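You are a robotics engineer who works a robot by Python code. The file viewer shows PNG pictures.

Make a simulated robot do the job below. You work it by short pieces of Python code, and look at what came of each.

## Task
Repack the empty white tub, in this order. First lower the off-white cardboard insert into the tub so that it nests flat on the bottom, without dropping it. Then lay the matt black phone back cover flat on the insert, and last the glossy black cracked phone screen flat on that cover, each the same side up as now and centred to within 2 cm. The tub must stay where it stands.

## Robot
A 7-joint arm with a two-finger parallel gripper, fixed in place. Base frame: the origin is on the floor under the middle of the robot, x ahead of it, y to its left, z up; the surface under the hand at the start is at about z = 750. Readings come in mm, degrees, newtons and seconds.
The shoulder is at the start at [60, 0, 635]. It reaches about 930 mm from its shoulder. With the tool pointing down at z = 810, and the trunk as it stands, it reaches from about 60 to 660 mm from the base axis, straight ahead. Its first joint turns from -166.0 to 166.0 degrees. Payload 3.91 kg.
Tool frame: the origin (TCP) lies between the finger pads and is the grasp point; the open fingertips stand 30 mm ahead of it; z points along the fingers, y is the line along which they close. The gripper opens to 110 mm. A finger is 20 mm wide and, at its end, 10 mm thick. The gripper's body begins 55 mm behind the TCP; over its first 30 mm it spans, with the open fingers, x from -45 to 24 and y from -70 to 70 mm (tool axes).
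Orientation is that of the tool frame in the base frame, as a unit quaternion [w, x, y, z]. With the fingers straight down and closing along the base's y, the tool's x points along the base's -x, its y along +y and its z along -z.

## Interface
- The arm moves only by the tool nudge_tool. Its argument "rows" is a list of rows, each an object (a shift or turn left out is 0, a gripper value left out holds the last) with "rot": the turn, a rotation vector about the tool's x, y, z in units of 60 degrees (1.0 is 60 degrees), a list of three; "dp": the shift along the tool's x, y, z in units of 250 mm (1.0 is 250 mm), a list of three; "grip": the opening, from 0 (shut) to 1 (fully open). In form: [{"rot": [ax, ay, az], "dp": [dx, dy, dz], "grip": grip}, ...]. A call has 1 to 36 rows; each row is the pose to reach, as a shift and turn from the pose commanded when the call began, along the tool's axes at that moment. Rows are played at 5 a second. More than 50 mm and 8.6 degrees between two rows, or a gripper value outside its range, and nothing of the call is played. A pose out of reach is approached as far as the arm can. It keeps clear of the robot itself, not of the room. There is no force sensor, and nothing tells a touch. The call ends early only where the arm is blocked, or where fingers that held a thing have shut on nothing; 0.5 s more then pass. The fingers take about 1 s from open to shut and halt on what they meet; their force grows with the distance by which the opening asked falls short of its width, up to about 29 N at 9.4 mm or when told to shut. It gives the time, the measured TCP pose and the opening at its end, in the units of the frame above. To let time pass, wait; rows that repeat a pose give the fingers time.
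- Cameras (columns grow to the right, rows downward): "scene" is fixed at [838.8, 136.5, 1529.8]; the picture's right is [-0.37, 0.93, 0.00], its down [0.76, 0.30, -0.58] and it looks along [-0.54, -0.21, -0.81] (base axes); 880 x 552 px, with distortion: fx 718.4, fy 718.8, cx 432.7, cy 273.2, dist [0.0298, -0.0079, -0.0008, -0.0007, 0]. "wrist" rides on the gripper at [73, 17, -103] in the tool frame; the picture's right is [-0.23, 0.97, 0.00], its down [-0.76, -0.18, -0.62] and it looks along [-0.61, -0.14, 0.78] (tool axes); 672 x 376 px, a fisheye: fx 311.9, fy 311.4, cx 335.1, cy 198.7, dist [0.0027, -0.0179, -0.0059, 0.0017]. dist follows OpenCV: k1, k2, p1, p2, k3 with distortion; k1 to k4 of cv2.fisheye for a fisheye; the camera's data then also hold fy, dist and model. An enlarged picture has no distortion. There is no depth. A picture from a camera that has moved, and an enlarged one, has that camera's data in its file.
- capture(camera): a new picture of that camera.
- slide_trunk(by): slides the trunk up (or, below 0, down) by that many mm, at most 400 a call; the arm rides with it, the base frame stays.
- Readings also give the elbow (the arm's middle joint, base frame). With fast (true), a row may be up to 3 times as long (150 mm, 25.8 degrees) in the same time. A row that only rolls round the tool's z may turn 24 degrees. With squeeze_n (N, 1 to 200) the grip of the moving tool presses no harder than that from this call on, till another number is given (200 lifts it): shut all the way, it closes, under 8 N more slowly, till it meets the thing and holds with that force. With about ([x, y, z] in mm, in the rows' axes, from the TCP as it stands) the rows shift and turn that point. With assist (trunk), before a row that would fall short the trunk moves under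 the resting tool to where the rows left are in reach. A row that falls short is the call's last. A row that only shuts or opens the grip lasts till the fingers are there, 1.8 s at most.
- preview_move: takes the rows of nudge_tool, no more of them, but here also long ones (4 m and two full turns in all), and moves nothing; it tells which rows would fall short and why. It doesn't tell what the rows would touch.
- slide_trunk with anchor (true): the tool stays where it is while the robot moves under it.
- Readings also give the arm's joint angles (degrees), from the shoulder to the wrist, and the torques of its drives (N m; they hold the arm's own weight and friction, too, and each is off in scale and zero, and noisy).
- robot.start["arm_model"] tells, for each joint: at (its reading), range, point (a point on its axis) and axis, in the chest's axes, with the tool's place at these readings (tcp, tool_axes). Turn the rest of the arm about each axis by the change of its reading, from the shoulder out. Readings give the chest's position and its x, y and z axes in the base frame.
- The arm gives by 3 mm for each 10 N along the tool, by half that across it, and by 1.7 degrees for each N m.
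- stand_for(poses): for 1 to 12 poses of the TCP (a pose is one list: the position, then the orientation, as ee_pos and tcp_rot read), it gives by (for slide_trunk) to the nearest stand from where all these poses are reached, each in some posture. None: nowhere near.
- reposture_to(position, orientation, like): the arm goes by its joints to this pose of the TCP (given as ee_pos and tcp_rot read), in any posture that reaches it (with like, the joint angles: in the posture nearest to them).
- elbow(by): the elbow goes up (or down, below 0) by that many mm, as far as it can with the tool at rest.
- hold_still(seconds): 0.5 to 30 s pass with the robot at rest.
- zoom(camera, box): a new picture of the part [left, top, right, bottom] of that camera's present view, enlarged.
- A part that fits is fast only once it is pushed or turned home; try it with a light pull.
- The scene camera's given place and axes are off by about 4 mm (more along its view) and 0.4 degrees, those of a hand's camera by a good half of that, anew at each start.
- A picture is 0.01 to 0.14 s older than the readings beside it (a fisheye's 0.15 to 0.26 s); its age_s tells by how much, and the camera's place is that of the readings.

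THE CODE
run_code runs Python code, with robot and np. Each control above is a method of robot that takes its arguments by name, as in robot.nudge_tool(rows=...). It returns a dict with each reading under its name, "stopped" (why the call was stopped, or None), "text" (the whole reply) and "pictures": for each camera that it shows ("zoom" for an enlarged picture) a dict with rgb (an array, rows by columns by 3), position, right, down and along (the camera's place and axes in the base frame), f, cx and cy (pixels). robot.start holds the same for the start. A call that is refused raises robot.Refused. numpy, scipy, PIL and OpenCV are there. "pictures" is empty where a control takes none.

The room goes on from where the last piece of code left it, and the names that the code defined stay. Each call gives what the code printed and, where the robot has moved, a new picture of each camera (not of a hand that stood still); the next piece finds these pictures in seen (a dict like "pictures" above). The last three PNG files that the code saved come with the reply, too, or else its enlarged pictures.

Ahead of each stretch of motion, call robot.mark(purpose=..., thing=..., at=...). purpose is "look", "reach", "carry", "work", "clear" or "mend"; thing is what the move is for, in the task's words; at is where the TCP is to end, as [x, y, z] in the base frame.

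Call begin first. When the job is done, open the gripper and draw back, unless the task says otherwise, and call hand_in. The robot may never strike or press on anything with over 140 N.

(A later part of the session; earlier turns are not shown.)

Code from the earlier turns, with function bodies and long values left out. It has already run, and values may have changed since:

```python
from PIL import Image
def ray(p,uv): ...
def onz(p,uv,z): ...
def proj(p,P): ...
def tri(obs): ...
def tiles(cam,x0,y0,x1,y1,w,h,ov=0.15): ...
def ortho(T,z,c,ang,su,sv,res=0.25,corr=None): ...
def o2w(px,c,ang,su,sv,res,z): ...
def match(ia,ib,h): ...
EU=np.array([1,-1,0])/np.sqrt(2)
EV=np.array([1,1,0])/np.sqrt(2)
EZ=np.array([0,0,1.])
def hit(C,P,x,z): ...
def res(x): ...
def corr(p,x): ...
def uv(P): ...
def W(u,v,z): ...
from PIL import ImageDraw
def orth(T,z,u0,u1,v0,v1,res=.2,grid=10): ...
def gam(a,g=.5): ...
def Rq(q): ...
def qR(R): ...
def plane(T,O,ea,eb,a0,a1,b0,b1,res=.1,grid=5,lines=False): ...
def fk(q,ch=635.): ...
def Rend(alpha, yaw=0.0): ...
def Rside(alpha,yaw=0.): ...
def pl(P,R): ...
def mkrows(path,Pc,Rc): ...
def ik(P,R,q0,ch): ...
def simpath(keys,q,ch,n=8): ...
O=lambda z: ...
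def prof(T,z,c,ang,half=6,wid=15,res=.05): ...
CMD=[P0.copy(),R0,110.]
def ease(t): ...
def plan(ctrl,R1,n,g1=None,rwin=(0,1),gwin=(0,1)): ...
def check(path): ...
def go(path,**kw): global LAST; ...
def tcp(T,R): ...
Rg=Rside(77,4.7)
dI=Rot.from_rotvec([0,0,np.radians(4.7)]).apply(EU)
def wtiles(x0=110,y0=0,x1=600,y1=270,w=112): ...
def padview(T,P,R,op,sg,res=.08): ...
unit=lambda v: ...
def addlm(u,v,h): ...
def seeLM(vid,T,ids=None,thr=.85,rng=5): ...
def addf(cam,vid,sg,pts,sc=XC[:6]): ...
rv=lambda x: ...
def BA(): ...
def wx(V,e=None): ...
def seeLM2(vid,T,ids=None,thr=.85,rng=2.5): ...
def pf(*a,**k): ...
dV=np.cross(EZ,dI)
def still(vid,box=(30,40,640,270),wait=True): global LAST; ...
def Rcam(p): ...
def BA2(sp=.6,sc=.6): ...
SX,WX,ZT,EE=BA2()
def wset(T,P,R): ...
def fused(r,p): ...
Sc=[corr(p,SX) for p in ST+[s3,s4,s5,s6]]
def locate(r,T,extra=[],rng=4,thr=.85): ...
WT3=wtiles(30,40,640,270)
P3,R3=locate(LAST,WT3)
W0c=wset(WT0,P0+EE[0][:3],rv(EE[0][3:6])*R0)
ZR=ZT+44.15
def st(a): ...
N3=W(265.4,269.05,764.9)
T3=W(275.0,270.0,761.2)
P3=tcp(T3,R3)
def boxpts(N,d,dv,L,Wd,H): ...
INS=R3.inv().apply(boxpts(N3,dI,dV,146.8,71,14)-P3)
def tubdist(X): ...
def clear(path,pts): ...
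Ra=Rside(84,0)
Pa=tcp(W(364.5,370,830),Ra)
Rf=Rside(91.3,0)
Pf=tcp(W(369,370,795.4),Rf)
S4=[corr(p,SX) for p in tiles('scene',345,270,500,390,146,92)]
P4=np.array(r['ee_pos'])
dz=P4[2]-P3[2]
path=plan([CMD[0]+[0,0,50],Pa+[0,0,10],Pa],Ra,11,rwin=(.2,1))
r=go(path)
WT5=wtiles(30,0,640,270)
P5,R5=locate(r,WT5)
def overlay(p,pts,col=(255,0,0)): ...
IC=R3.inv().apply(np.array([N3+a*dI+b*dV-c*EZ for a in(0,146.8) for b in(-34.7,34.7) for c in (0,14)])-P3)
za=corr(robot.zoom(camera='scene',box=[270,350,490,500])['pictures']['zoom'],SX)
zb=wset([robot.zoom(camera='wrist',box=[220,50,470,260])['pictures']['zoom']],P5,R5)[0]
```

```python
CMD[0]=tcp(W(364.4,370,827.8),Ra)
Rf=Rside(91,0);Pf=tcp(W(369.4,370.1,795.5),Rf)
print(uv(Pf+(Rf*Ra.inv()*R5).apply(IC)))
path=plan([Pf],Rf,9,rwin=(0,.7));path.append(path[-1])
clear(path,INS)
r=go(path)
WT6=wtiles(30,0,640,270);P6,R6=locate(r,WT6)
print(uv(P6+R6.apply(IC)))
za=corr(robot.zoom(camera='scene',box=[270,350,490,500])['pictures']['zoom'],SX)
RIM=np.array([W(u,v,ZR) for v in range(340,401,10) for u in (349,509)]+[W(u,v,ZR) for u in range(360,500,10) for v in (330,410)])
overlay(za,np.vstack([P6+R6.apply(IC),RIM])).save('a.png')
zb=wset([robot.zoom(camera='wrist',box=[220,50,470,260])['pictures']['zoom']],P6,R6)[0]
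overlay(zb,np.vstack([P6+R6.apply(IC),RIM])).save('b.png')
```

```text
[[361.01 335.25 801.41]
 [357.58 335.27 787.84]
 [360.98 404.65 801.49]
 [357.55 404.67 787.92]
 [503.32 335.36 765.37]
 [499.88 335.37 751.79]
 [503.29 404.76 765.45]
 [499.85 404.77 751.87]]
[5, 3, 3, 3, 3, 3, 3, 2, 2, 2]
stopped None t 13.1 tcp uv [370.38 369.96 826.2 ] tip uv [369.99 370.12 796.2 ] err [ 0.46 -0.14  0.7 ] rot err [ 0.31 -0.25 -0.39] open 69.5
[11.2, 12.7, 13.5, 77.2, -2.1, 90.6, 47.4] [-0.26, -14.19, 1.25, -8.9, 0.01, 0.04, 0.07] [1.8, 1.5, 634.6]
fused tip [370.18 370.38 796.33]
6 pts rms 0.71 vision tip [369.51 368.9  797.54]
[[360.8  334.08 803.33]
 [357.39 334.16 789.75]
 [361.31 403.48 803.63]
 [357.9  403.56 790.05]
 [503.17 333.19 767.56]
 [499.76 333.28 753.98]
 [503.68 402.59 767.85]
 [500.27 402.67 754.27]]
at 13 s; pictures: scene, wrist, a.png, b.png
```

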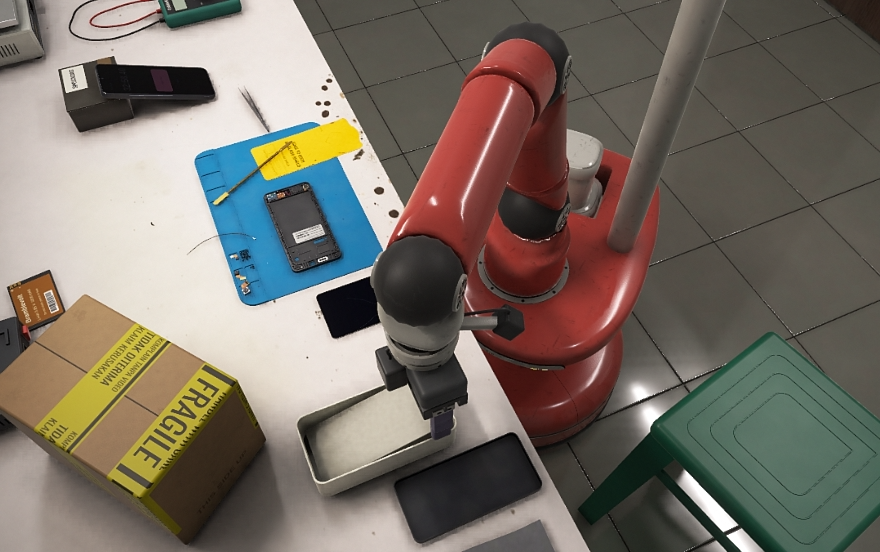

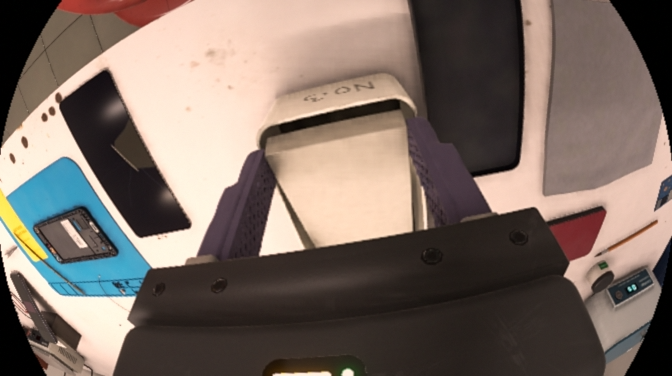

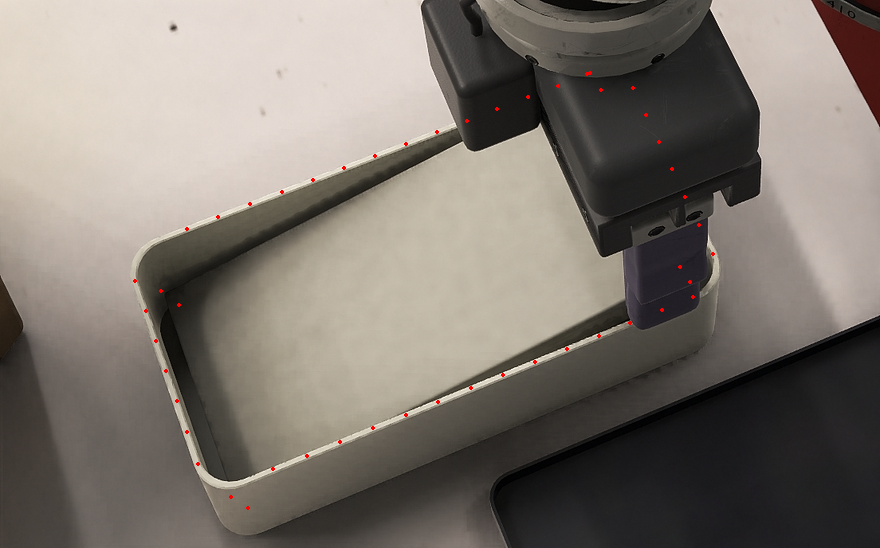

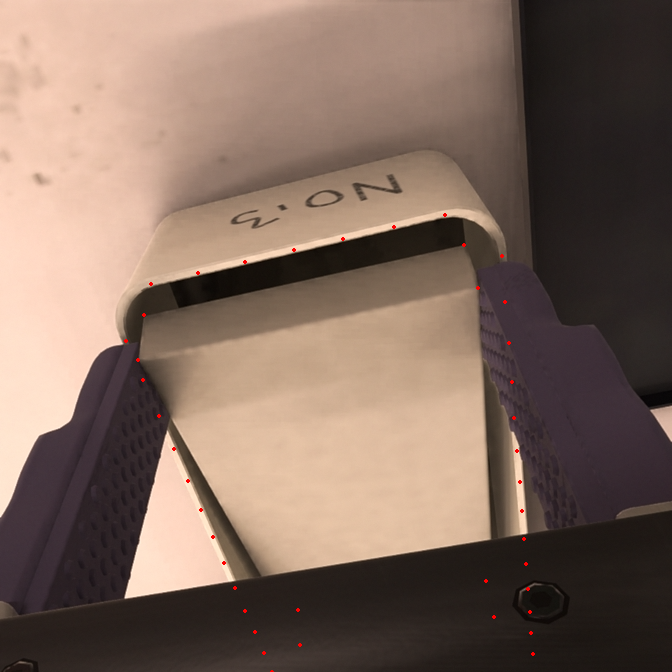

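```python
Pf2=CMD[0]+W(-5.9,.3,-1.3)
path=plan([CMD[0]+W(-5,.3,0),Pf2],Rf,3);path+= [path[-1]]*2
r=go(path)
WT7=wtiles(30,0,640,270);P7,R7=locate(r,WT7)
print(uv(P7+R7.apply(IC)))
za=corr(robot.zoom(camera='scene',box=[270,350,490,500])['pictures']['zoom'],SX)
overlay(za,np.vstack([P7+R7.apply(IC),RIM])).save('a.png')
zb=wset([robot.zoom(camera='wrist',box=[240,60,450,200])['pictures']['zoom']],P7,R7)[0]
overlay(zb,np.vstack([P7+R7.apply(IC),RIM])).save('b.png')
```

```text
stopped None t 14.2 tcp uv [363.17 368.97 825.2 ] tip uv [362.83 369.15 795.2 ] err [-0.85 -1.43  1.  ] rot err [ 0.35 -0.36 -0.29] open 69.5
[10.9, 11.9, 13.6, 78.6, -2.0, 90.0, 47.8] [0.12, -13.12, 1.13, -8.1, 0.16, 0.08, 0.08] [1.7, 1.6, 634.6]
fused tip [363.02 369.84 794.88]
9 pts rms 0.33 vision tip [363.22 369.67 795.66]
[[354.54 334.84 801.43]
 [351.17 334.91 787.84]
 [354.95 404.24 801.71]
 [351.58 404.31 788.12]
 [497.02 334.13 766.06]
 [493.64 334.21 752.48]
 [497.43 403.53 766.34]
 [494.06 403.61 752.75]]
at 14 s; pictures: scene, wrist, a.png, b.png
```

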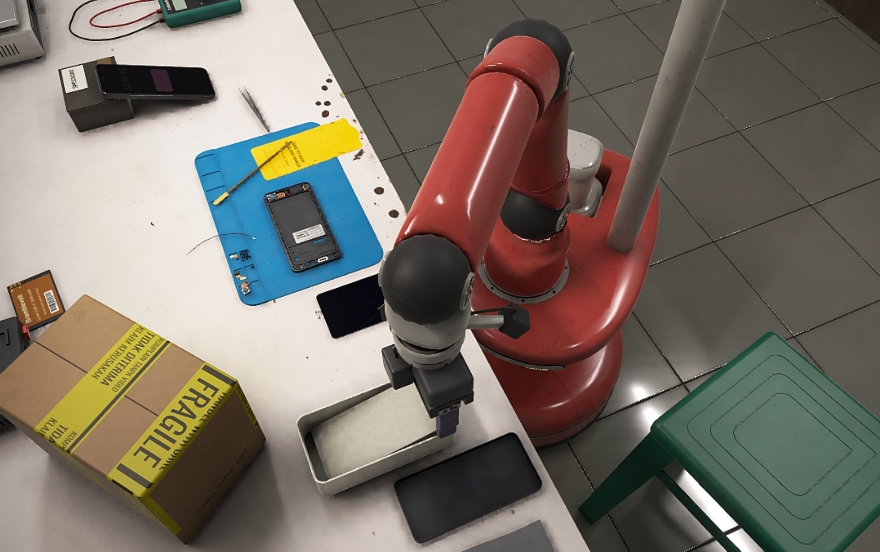

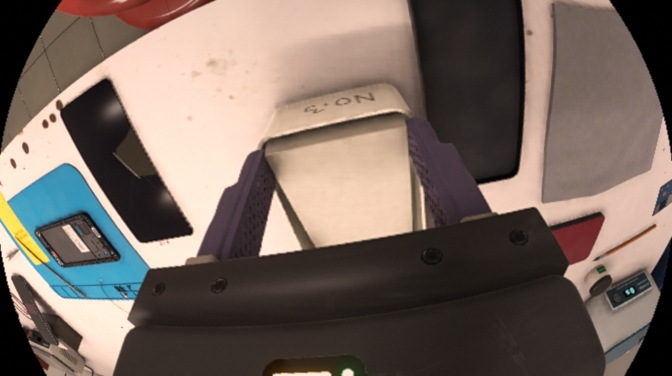

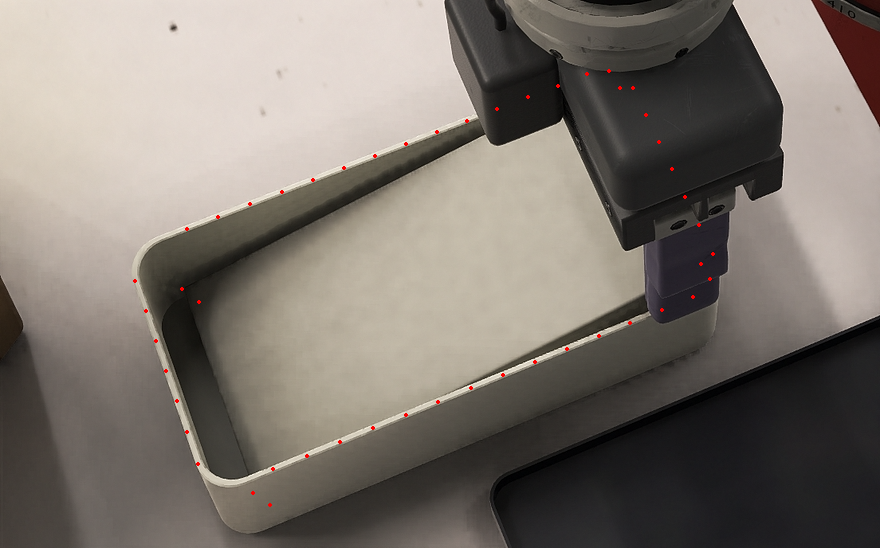

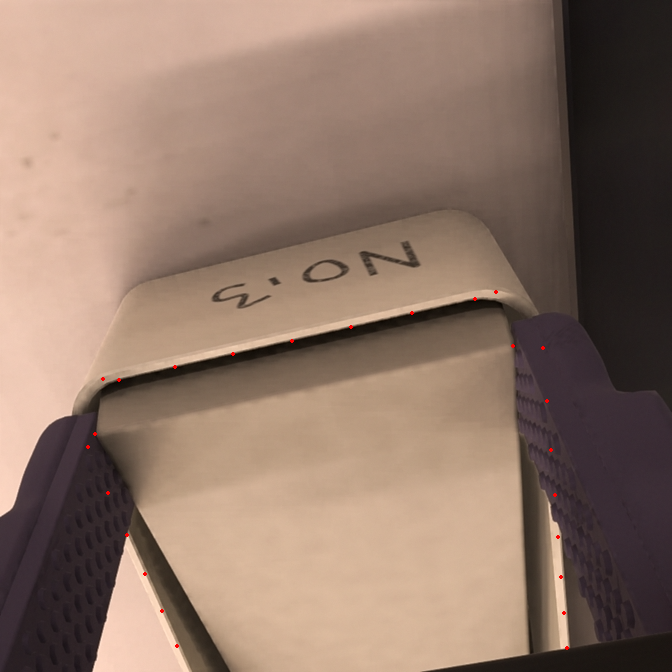

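```python
robot.mark(purpose='clear',thing='off-white cardboard insert',at=[float(x) for x in CMD[0]])
r=go([(CMD[0],Rf,g) for g in (73,73,77,77)])
za=corr(robot.zoom(camera='scene',box=[270,350,490,500])['pictures']['zoom'],SX)
overlay(za,RIM).save('a.png')
zb=wset([robot.zoom(camera='wrist',box=[220,50,470,260])['pictures']['zoom']],P7,R7)[0]
overlay(zb,RIM).save('b.png')
```

```text
stopped None t 15.2 tcp uv [363.38 368.9  825.  ] tip uv [363.11 368.92 795.  ] err [-0.64 -1.5   0.8 ] rot err [ 0.03 -0.49 -0.28] open 76.3
[10.7, 12.0, 13.6, 78.5, -2.3, 90.2, 47.9] [-0.19, -13.71, 1.34, -7.45, 0.25, -0.02, 0.08] [1.7, 1.5, 634.6]
at 15 s; pictures: scene, wrist, a.png, b.png
```

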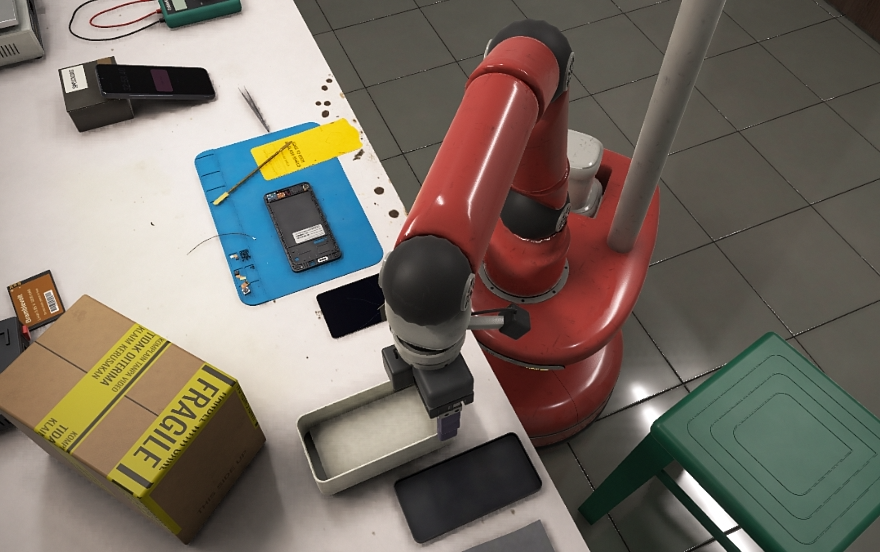

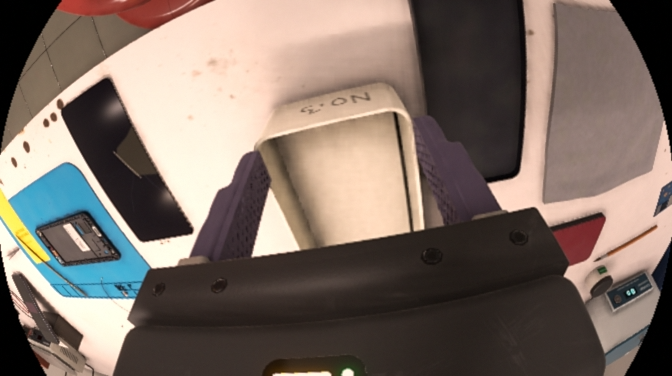

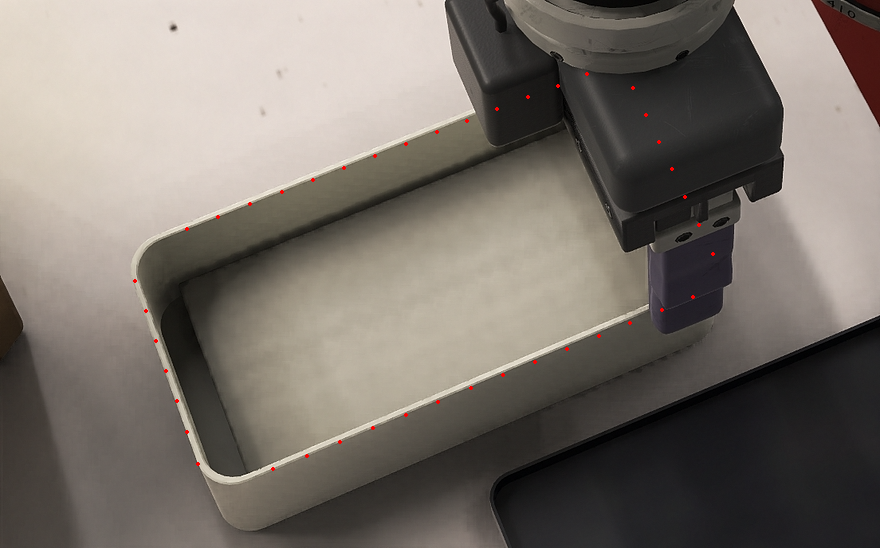

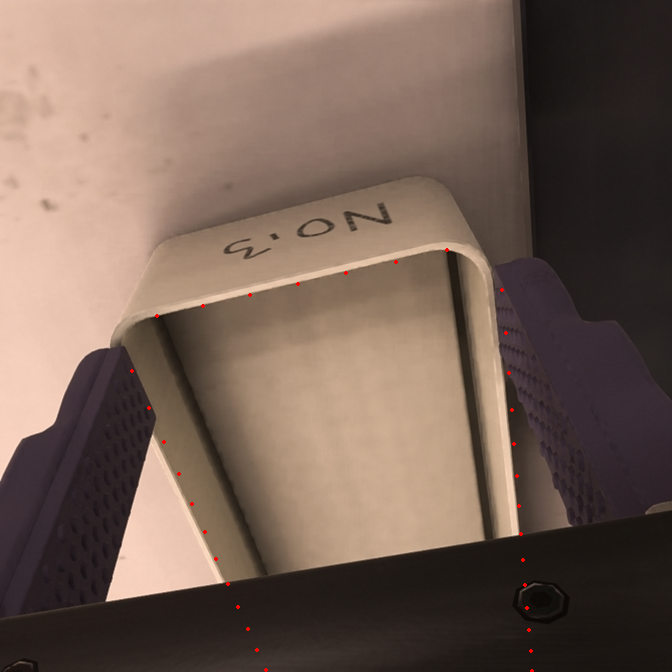

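```python
W7c=wset(WT7,P7,R7);W5c=wset(WT5,P5,R5);W3c=wset(WT3,P3,R3)
for zc in (ZT+7.3,):
  for n,T in(('S',Sc),('W0',W0c),('W7',W7c),('W3',W3c)):
    print(n,'near',pf(T,zc,(285,460),0,4),'far',pf(T,zc,(434,465),0,4))
    print(n,'-v',pf(T,zc,(300,425),90,4,6),pf(T,zc,(410,425),90,4,8))
    print(n,'+v',pf(T,zc,(300,494),90,4,6),pf(T,zc,(410,494),90,4,8))
Image.fromarray(gam(np.vstack([orth(T,ZT+7.3,275,445,415,505,.2) for T in (Sc,W7c)]),.45)).save('o.png')
Image.fromarray(gam(np.vstack([plane(T,W(284.5,0,0),EV,EZ,415,505,742,768,.1,5,True) for T in (W3c,)]),.45)).save('o2.png')
```

```text
S near [(-0.6, -28.3), (0.4, -8.8)] far [(-0.65, 4.3), (0.4, 23.5), (1.05, 3.9)]
S -v [(-0.85, -47.8), (0.2, -12.0)] [(-0.75, -10.2), (0.3, -8.7), (2.55, 3.7)]
S +v [(-0.25, 1.5), (0.75, 5.5), (2.1, -1.1), (2.55, 6.6), (3.45, 2.0)] [(2.6, 7.0), (3.45, 1.5)]
W0 near [(-0.65, -10.6), (0.45, -1.8)] far [(0.2, 17.8)]
W0 -v [(-3.65, 0.4), (-2.65, 0.4), (-0.9, -0.9), (-0.15, -0.9), (2.85, 0.2)] [(-3.6, 0.1), (-3.25, 0.1), (-2.55, -0.1), (-0.15, 0.1), (0.45, -0.0), (1.5, 0.2), (2.35, 0.3), (3.25, 0.2)]
W0 +v [(0.2, 15.7)] [(0.55, 26.4)]
W7 near [(-0.8, -16.6), (0.2, -4.3)] far [(-1.0, 6.0), (0.0, 23.7)]
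W7 -v [(-2.6, -19.1), (-1.1, -22.9), (-0.05, -4.6)] [(-3.55, 0.8), (-2.6, -0.1), (-1.95, -0.1), (-0.85, -0.1), (2.3, 0.2), (2.85, 0.1), (3.45, 0.1)]
W7 +v [(-0.8, 4.4), (0.25, 21.5)] [(-0.6, 7.1), (0.45, 34.6)]
W3 near [(-1.3, -0.3), (-0.2, -1.6)] far [(-3.7, 0.2), (-1.8, 0.8), (0.45, -0.7)]
W3 -v [(-2.05, 0.1), (-1.1, -0.6), (-0.15, 0.1), (0.75, 0.1), (1.65, 0.1)] [(-3.2, 0.2), (-0.95, 0.3), (0.65, 0.5), (1.4, 0.6), (3.45, 0.5)]
W3 +v [(-0.65, 5.3), (0.35, 29.9)] [(0.2, 21.8)]
at 15 s; pictures: o.png, o2.png
```

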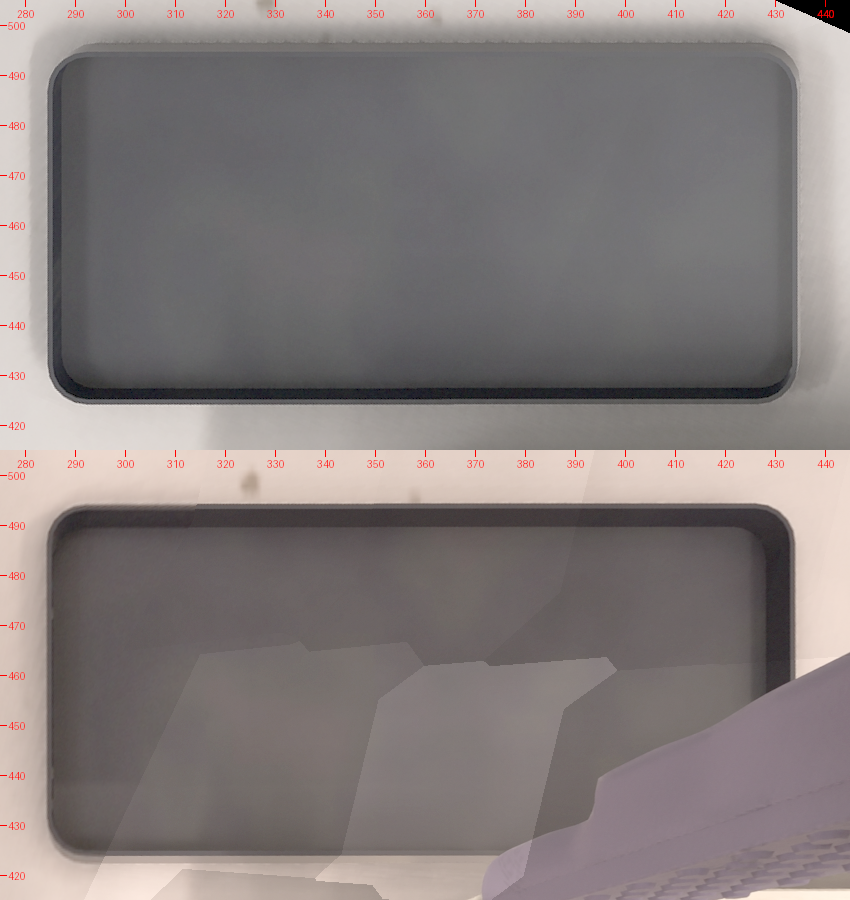

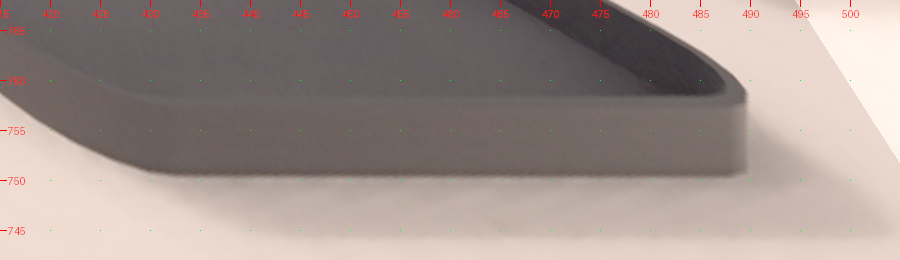

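```python
CMD[0]=tcp(W(363.3,369.9,794.6),Rf)
Rv_=Rside(90,0)
Pc=tcp(W(359.3,459.3,752.5),Rv_);Pch=Pc+[0,0,13]
robot.mark(purpose='reach',thing='matt black phone back cover',at=[float(x) for x in Pc])
path=plan([CMD[0]+[0,0,14],CMD[0]+[0,0,30],Pch+[0,0,60],Pch+[0,0,25],Pch],Rv_,12,38,gwin=(.3,.7));path+=[path[-1]]
for P,R,g in path:
    F=np.array([[x,s*(g/2+y),30] for x in(-10,0,10) for y in (0,5,10) for s in(-1,1)]);print(round(float(tubdist(P+R.apply(F)).min())),end=' ')
r=go(path,squeeze_n=200)
WT8=wtiles(30,0,640,270);P8,R8=locate(r,WT8)
S8=[corr(p,SX) for p in tiles('scene',280,355,560,552,146,92)]
W8c=wset(WT8,P8,R8)
Image.fromarray(np.vstack([orth(T,ZT+16,335,525,315,420,.2) for T in (S8,W8c)])).save('o.png')
zb=robot.zoom(camera='wrist',box=[220,40,470,250])['pictures']['zoom'];Image.fromarray(gam(zb['rgb'],.6)).save('b.png')
```

```text
2 11 23 29 30 30 26 21 19 19 19 19 19 stopped None t 18.1 tcp uv [359.85 461.67 794.4 ] tip uv [359.87 461.61 764.4 ] err [ 0.55  2.37 -1.1 ] rot err [-0.11 -0.04 -0.28] open 37.6
[1.9, 22.8, 14.8, 68.2, -5.7, 89.5, 57.1] [0.3, -18.34, 1.38, -8.37, 0.08, -0.08, -0.01] [2.1, 1.8, 634.6]
fused tip [359.8  461.97 764.49]
2 pts rms 1.03 vision tip [359.69 461.21 766.41]
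at 18 s; pictures: scene, wrist, o.png, b.png
```

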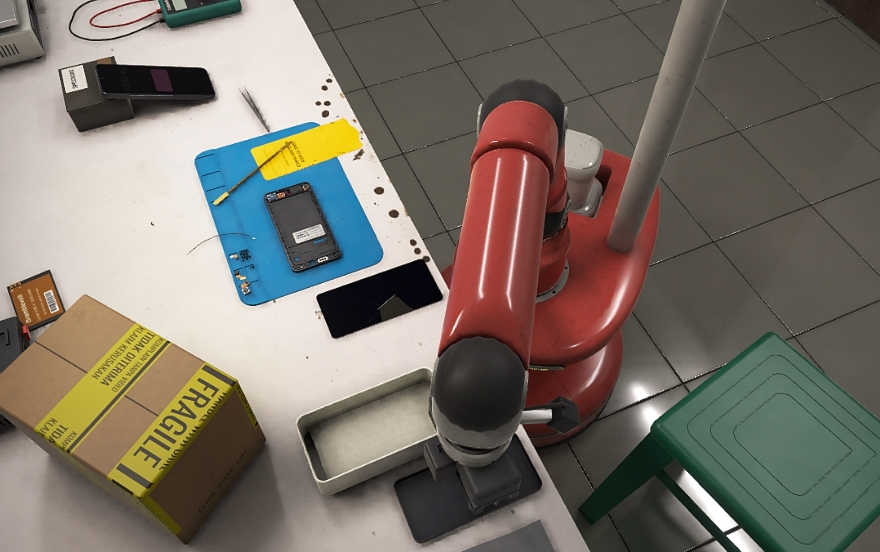

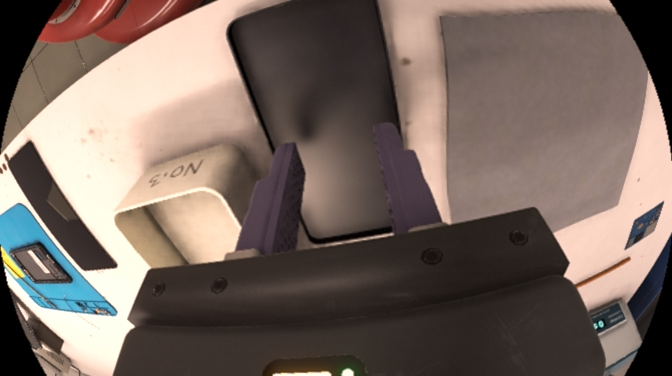

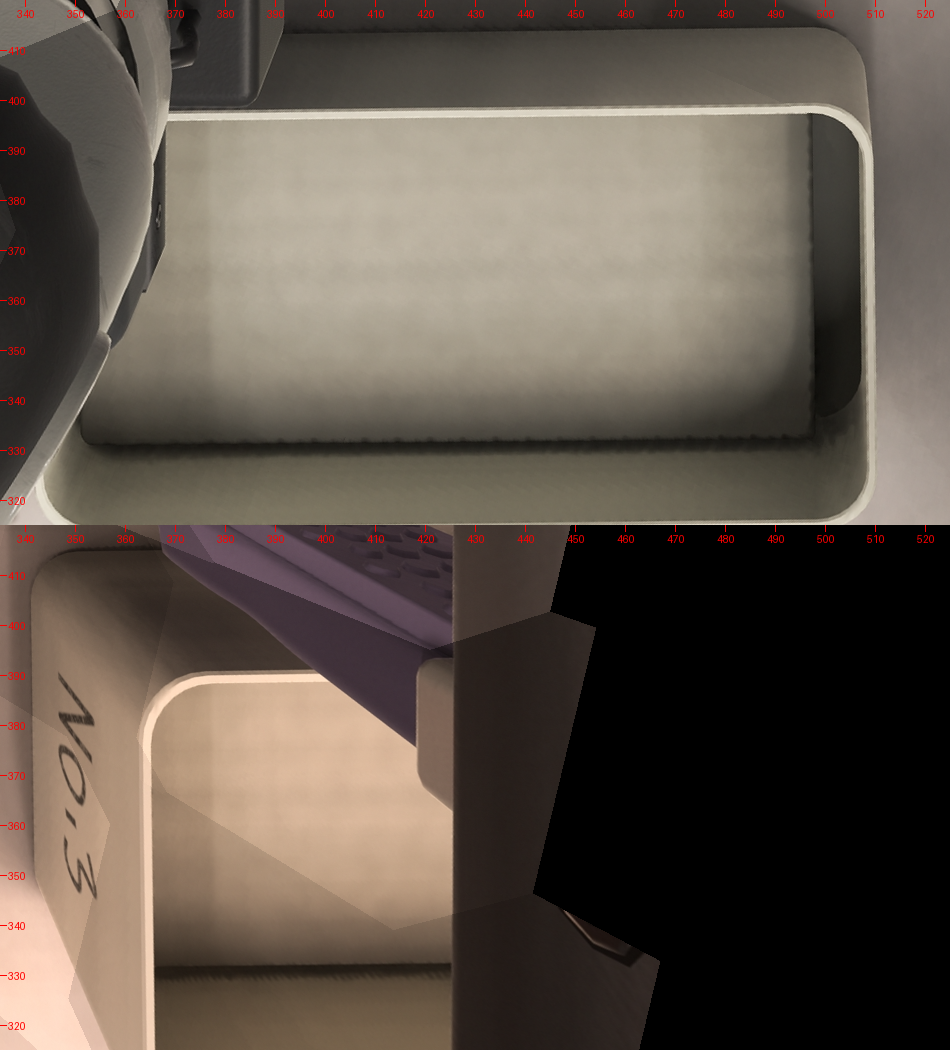

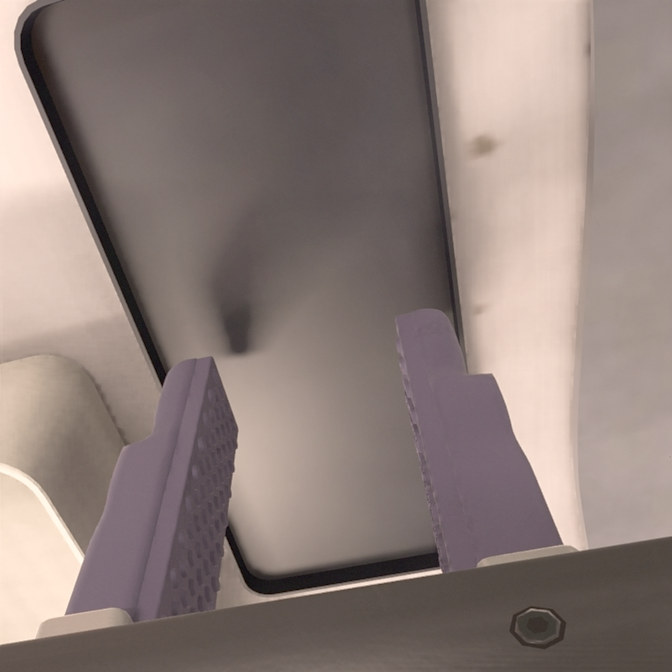

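```python
CMD[0]=tcp(W(359.7,461.3,764.9),Rv_)
path=plan([Pc],Rv_,4);path+=[(Pc,Rv_,g) for g in (41,45,49,53.5,53.5,53.5)]
r=go(path)
WT9=wtiles(30,0,640,270);P9,R9=locate(r,WT9)
W9c=wset(WT9,P9,R9)
zc=757.8
print('-v',pf(W9c,zc,(310,425),90,4,6),pf(W9c,zc,(335,425),90,4,6),'+v',pf(W9c,zc,(310,494),90,4,6),pf(W9c,zc,(335,494),90,4,6),'far',pf(W9c,zc,(434,460),0,4,6))
zb=robot.zoom(camera='wrist',box=[230,60,460,250])['pictures']['zoom'];Image.fromarray(gam(zb['rgb'],.6)).save('b.png')
```

```text
stopped None t 25.0 tcp uv [359.71 460.11 783.2 ] tip uv [359.78 460.08 753.2 ] err [0.41 0.81 0.7 ] rot err [-0.06 -0.15 -0.28] open 48.8
[2.2, 22.1, 14.6, 71.2, -5.6, 87.2, 57.0] [0.22, -17.78, 1.51, -8.51, 0.05, 0.02, 0.04] [2.1, 1.8, 634.6]
fused tip [359.48 460.1  753.37]
2 pts rms 1.16 vision tip [358.62 457.98 753.89]
-v [(-2.1, -31.9), (-1.05, -21.3)] [(-2.1, -18.1), (-1.05, -20.8), (2.6, 7.2)] +v [(-2.7, -2.9), (-1.8, 9.0), (-0.75, 17.7), (3.2, 2.7)] [(-2.75, -3.3), (-1.8, 9.9), (-0.75, 20.8), (2.15, -8.3)] far [(-3.4, -0.1), (-2.9, 0.1), (-2.1, -0.1), (-1.55, -0.1), (-1.05, -0.1), (-0.5, -0.0), (0.6, 0.1), (2.3, 0.2), (3.25, 0.3), (3.7, 0.2)]
at 25 s; pictures: scene, wrist, b.png
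```

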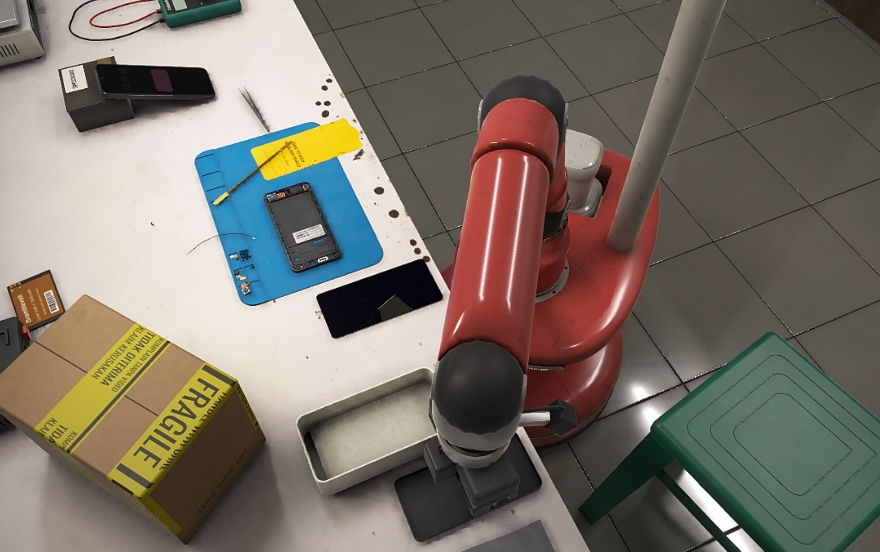

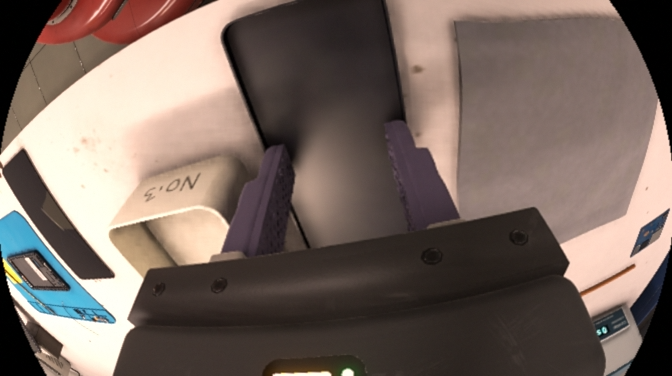

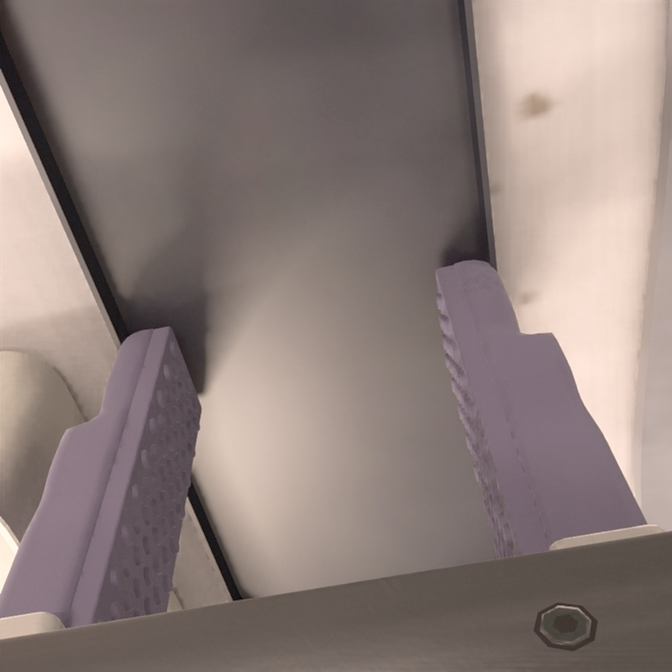

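```python
S9=[corr(p,SX) for p in tiles('scene',280,355,560,552,146,92)]
for n,T in(('before',Sc),('now',S9)):
    print(n,'tub far',pf(T,ZR,(510,370),0,4,8))
    print(n,'tub -v',pf(T,ZR,(380,329),90,5,5),pf(T,ZR,(490,329),90,5,5))
    print(n,'tub +v',pf(T,ZR,(390,410),90,5,5),pf(T,ZR,(490,410),90,5,5))
    print(n,'cover -v',pf(T,zc,(410,425),90,4,8),'far',pf(T,zc,(434,460),0,4,8),'+v',pf(T,zc,(300,495),90,4,5),pf(T,zc,(420,495),90,4,5))
print('ins',pf(S9,ZT+16,(380,332),90,4,8),pf(S9,ZT+16,(470,332),90,4,8),pf(S9,ZT+16,(497,370),0,4,8))
```

```text
before tub far [(-2.75, 24.2), (-1.3, 8.8), (0.25, -21.6)]
before tub -v [(-1.15, -14.9), (0.0, 58.2), (1.35, -19.7), (1.95, -14.5)] [(0.1, 10.1), (1.45, -22.1), (2.05, -17.5)]
before tub +v [(-0.85, 9.7), (0.5, -22.1), (1.1, -27.7)] [(-0.75, 27.6), (0.65, -23.6), (1.2, -18.8)]
before cover -v [(-0.85, -10.2), (0.2, -8.7), (2.45, 3.7)] far [(-0.65, 4.4), (0.4, 23.8)] +v [(-1.35, 1.4), (-0.3, 5.3), (1.05, -1.1), (1.5, 6.3), (2.4, 2.0), (3.6, 2.5)] [(-1.3, 1.1), (1.55, 7.0), (2.45, 1.5), (3.65, 2.4)]
now tub far [(-3.35, 24.4), (-2.45, 16.7), (-0.55, -20.5)]
now tub -v [(-2.25, 7.7), (-0.95, -21.0), (-0.35, -18.3)] [(-1.0, 11.1), (0.35, -25.4), (0.95, -22.2)]
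now tub +v [(-3.0, 19.1), (-1.65, -27.2), (-1.05, -25.6)] [(-1.85, 31.9), (-0.5, -24.2), (0.1, -10.1)]
now cover -v [(-2.15, -9.7), (-1.1, -8.2), (1.2, 2.8)] far [(-1.25, 4.3), (-0.2, 24.5)] +v [(-2.4, 1.1), (-1.35, 6.4), (0.05, -1.0), (0.5, 6.1), (1.15, 1.9), (2.25, 2.3), (3.35, 1.7)] [(-2.6, 0.7), (-1.35, -0.6), (-0.1, -1.1), (0.3, 3.2), (0.95, 0.9), (3.2, 3.7)]
ins [(-3.4, -4.2), (-0.5, 5.7), (2.15, 1.1), (3.2, 1.0)] [(-2.25, -5.0), (0.4, 4.5), (3.7, 0.8)] [(-3.2, -1.3), (-0.1, -6.5), (0.8, 1.5)]
at 25 s; pictures: 400_zoom.png, 401_zoom.png, 402_zoom.png
```

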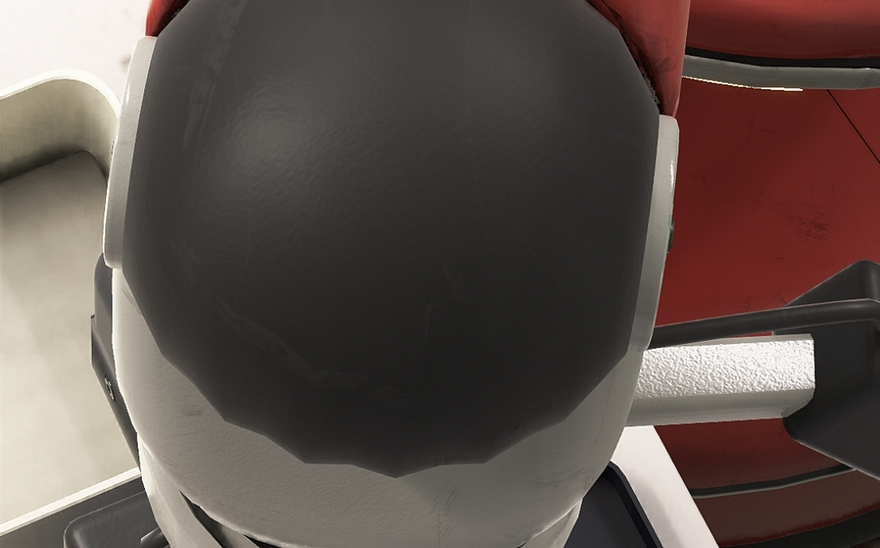

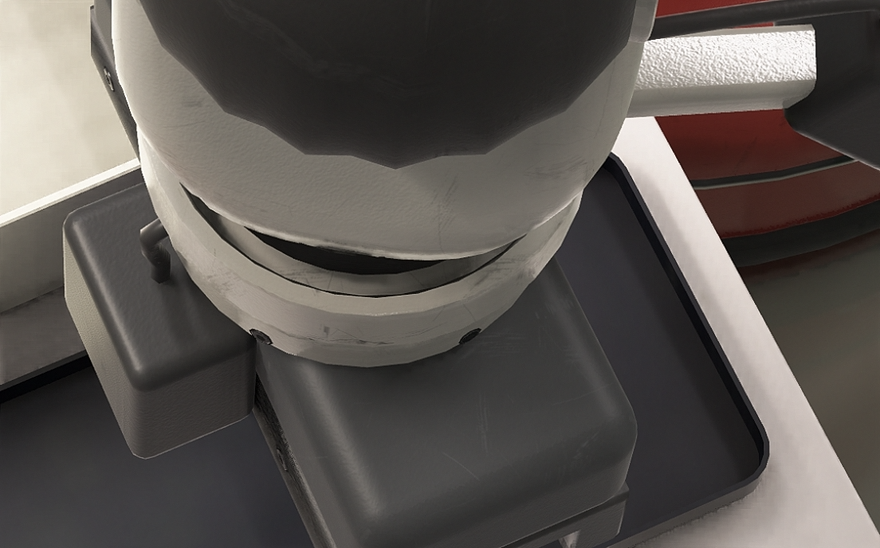

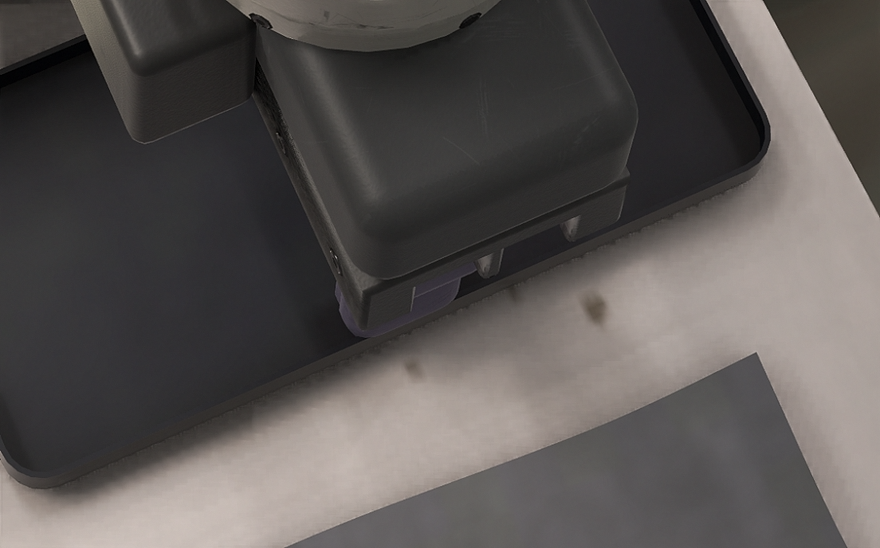

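```python
T9=W(358.8,458.1,753.5);P9=tcp(T9,R9)
def rrect(c,L,Wd,rad,yaw,zs,n=8):
    pts=[]
    for sx,sy,a0 in((1,1,0),(-1,1,90),(-1,-1,180),(1,-1,270)):
        for a in np.radians(np.linspace(a0,a0+90,3)): pts.append([sx*(L/2-rad)+rad*np.cos(a),sy*(Wd/2-rad)+rad*np.sin(a)])
    for s_ in(-1,1):
        pts+=[[x,s_*Wd/2] for x in np.linspace(-L/2+rad,L/2-rad,n)[1:-1]]+[[s_*L/2,y] for y in(-12,12)]
    Q=rv([0,0,yaw]);return np.array([W(c[0],c[1],z)+Q.apply(a*EU+b*EV) for a,b in pts for z in zs])
COV=R9.inv().apply(rrect((358.7,458.1),150,70.3,8,-.1,(750.8,757.8))-P9)
TUB=[428.2,368.3,.62]
def tubdist(X):
    q=uv(rv([0,0,-TUB[2]]).apply(X-W(TUB[0],TUB[1],0)));a=np.abs(q[:,:2])-[70,30]
    sd=np.linalg.norm(np.maximum(a,0),axis=1)+np.minimum(a.max(1),0)-10
    return np.hypot(np.maximum(np.abs(sd)-1,0),np.maximum(q[:,2]-ZR,0))
RIM=rrect(TUB[:2],160,80,10,TUB[2],(ZR,))
CMD[0]=tcp(W(358.8,458.3,753.2),Rv_)
Rp=Rside(90,.7);Pp=tcp(W(427,368.2,769.3),Rp);Pph=tcp(W(427,368.2,807),Rp)
robot.mark(purpose='carry',thing='matt black phone back cover',at=[float(x) for x in Pp])
path=plan([CMD[0]+[0,0,25],CMD[0]+[0,0,72],Pph+[0,0,18],Pph],Rp,14);path+=[path[-1]]*2
clear(path,COV)
r=go(path)
WT10=wtiles(30,0,640,270);P10,R10=locate(r,WT10)
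za=corr(robot.zoom(camera='scene',box=[270,350,490,500])['pictures']['zoom'],SX)
X=P10+R10.apply(COV);print(uv(X).mean(0))
overlay(za,np.vstack([X[1::2],RIM])).save('a.png')
zb=wset([robot.zoom(camera='wrist',box=[200,0,460,250])['pictures']['zoom']],P10,R10)[0]
overlay(zb,np.vstack([X[1::2],RIM])).save('b.png')
```

```text
[14, 14, 14, 14, 15, 21, 26, 27, 28, 26, 22, 17, 12, 10, 10, 10]
stopped None t 28.7 tcp uv [428.08 368.12 838.8 ] tip uv [428.11 368.06 808.8 ] err [ 1.08 -0.08  1.8 ] rot err [-0.11 -0.04 -0.11] open 48.8
[12.3, 20.0, 11.1, 64.8, -3.9, 95.4, 42.2] [0.12, -16.94, 1.42, -8.59, 0.01, 0.04, 0.03] [2.0, 1.4, 634.6]
fused tip [427.87 368.36 808.7 ]
12 pts rms 0.42 vision tip [427.59 367.94 809.47]
[427.5  367.94 810.27]
at 29 s; pictures: scene, wrist, a.png, b.png
```

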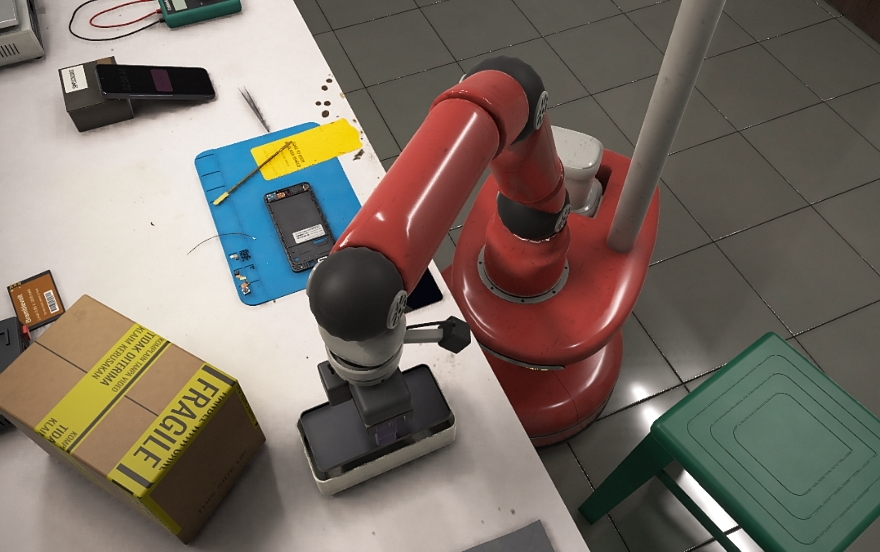

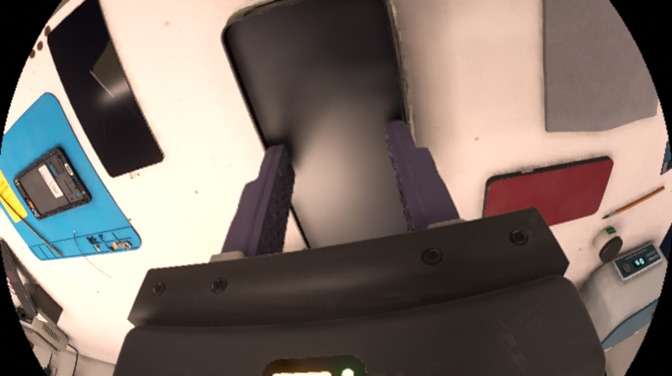

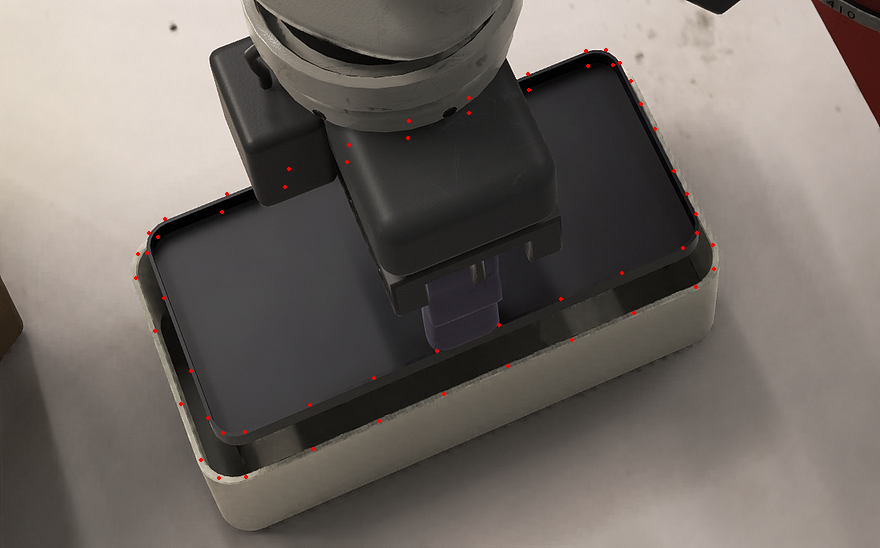

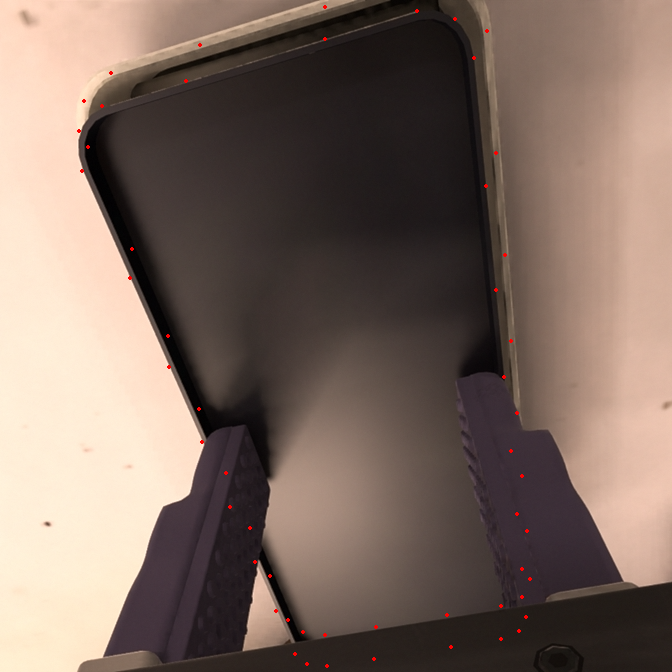

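```python
CMD[0]=tcp(W(427.5,368.1,809.0),Rp)
Pp=tcp(W(427,368.2,769.0),Rp)
path=plan([Pp],Rp,8);path+=[path[-1]]*2
r=go(path)
WT11=wtiles(30,0,640,270);P11,R11=locate(r,WT11)
za=corr(robot.zoom(camera='scene',box=[270,350,490,500])['pictures']['zoom'],SX)
X=P11+R11.apply(COV);print(uv(X[::2]).mean(0))
overlay(za,np.vstack([X[1::2],RIM])).save('a.png')
zb=wset([robot.zoom(camera='wrist',box=[200,0,460,250])['pictures']['zoom']],P11,R11)[0]
overlay(zb,np.vstack([X[1::2],RIM])).save('b.png')
```

```text
stopped None t 30.8 tcp uv [427.09 366.85 799.7 ] tip uv [427.17 366.81 769.7 ] err [ 0.09 -1.35  0.7 ] rot err [-0.06 -0.15 -0.11] open 48.8
[14.7, 18.8, 13.9, 73.4, -4.6, 88.1, 43.0] [-0.2, -14.47, 1.41, -7.2, 0.12, 0.17, 0.06] [1.8, 1.4, 634.4]
fused tip [426.75 367.6  769.67]
8 pts rms 0.47 vision tip [425.84 367.16 770.25]
[425.74 367.15 767.55]
at 31 s; pictures: scene, wrist, a.png, b.png
```

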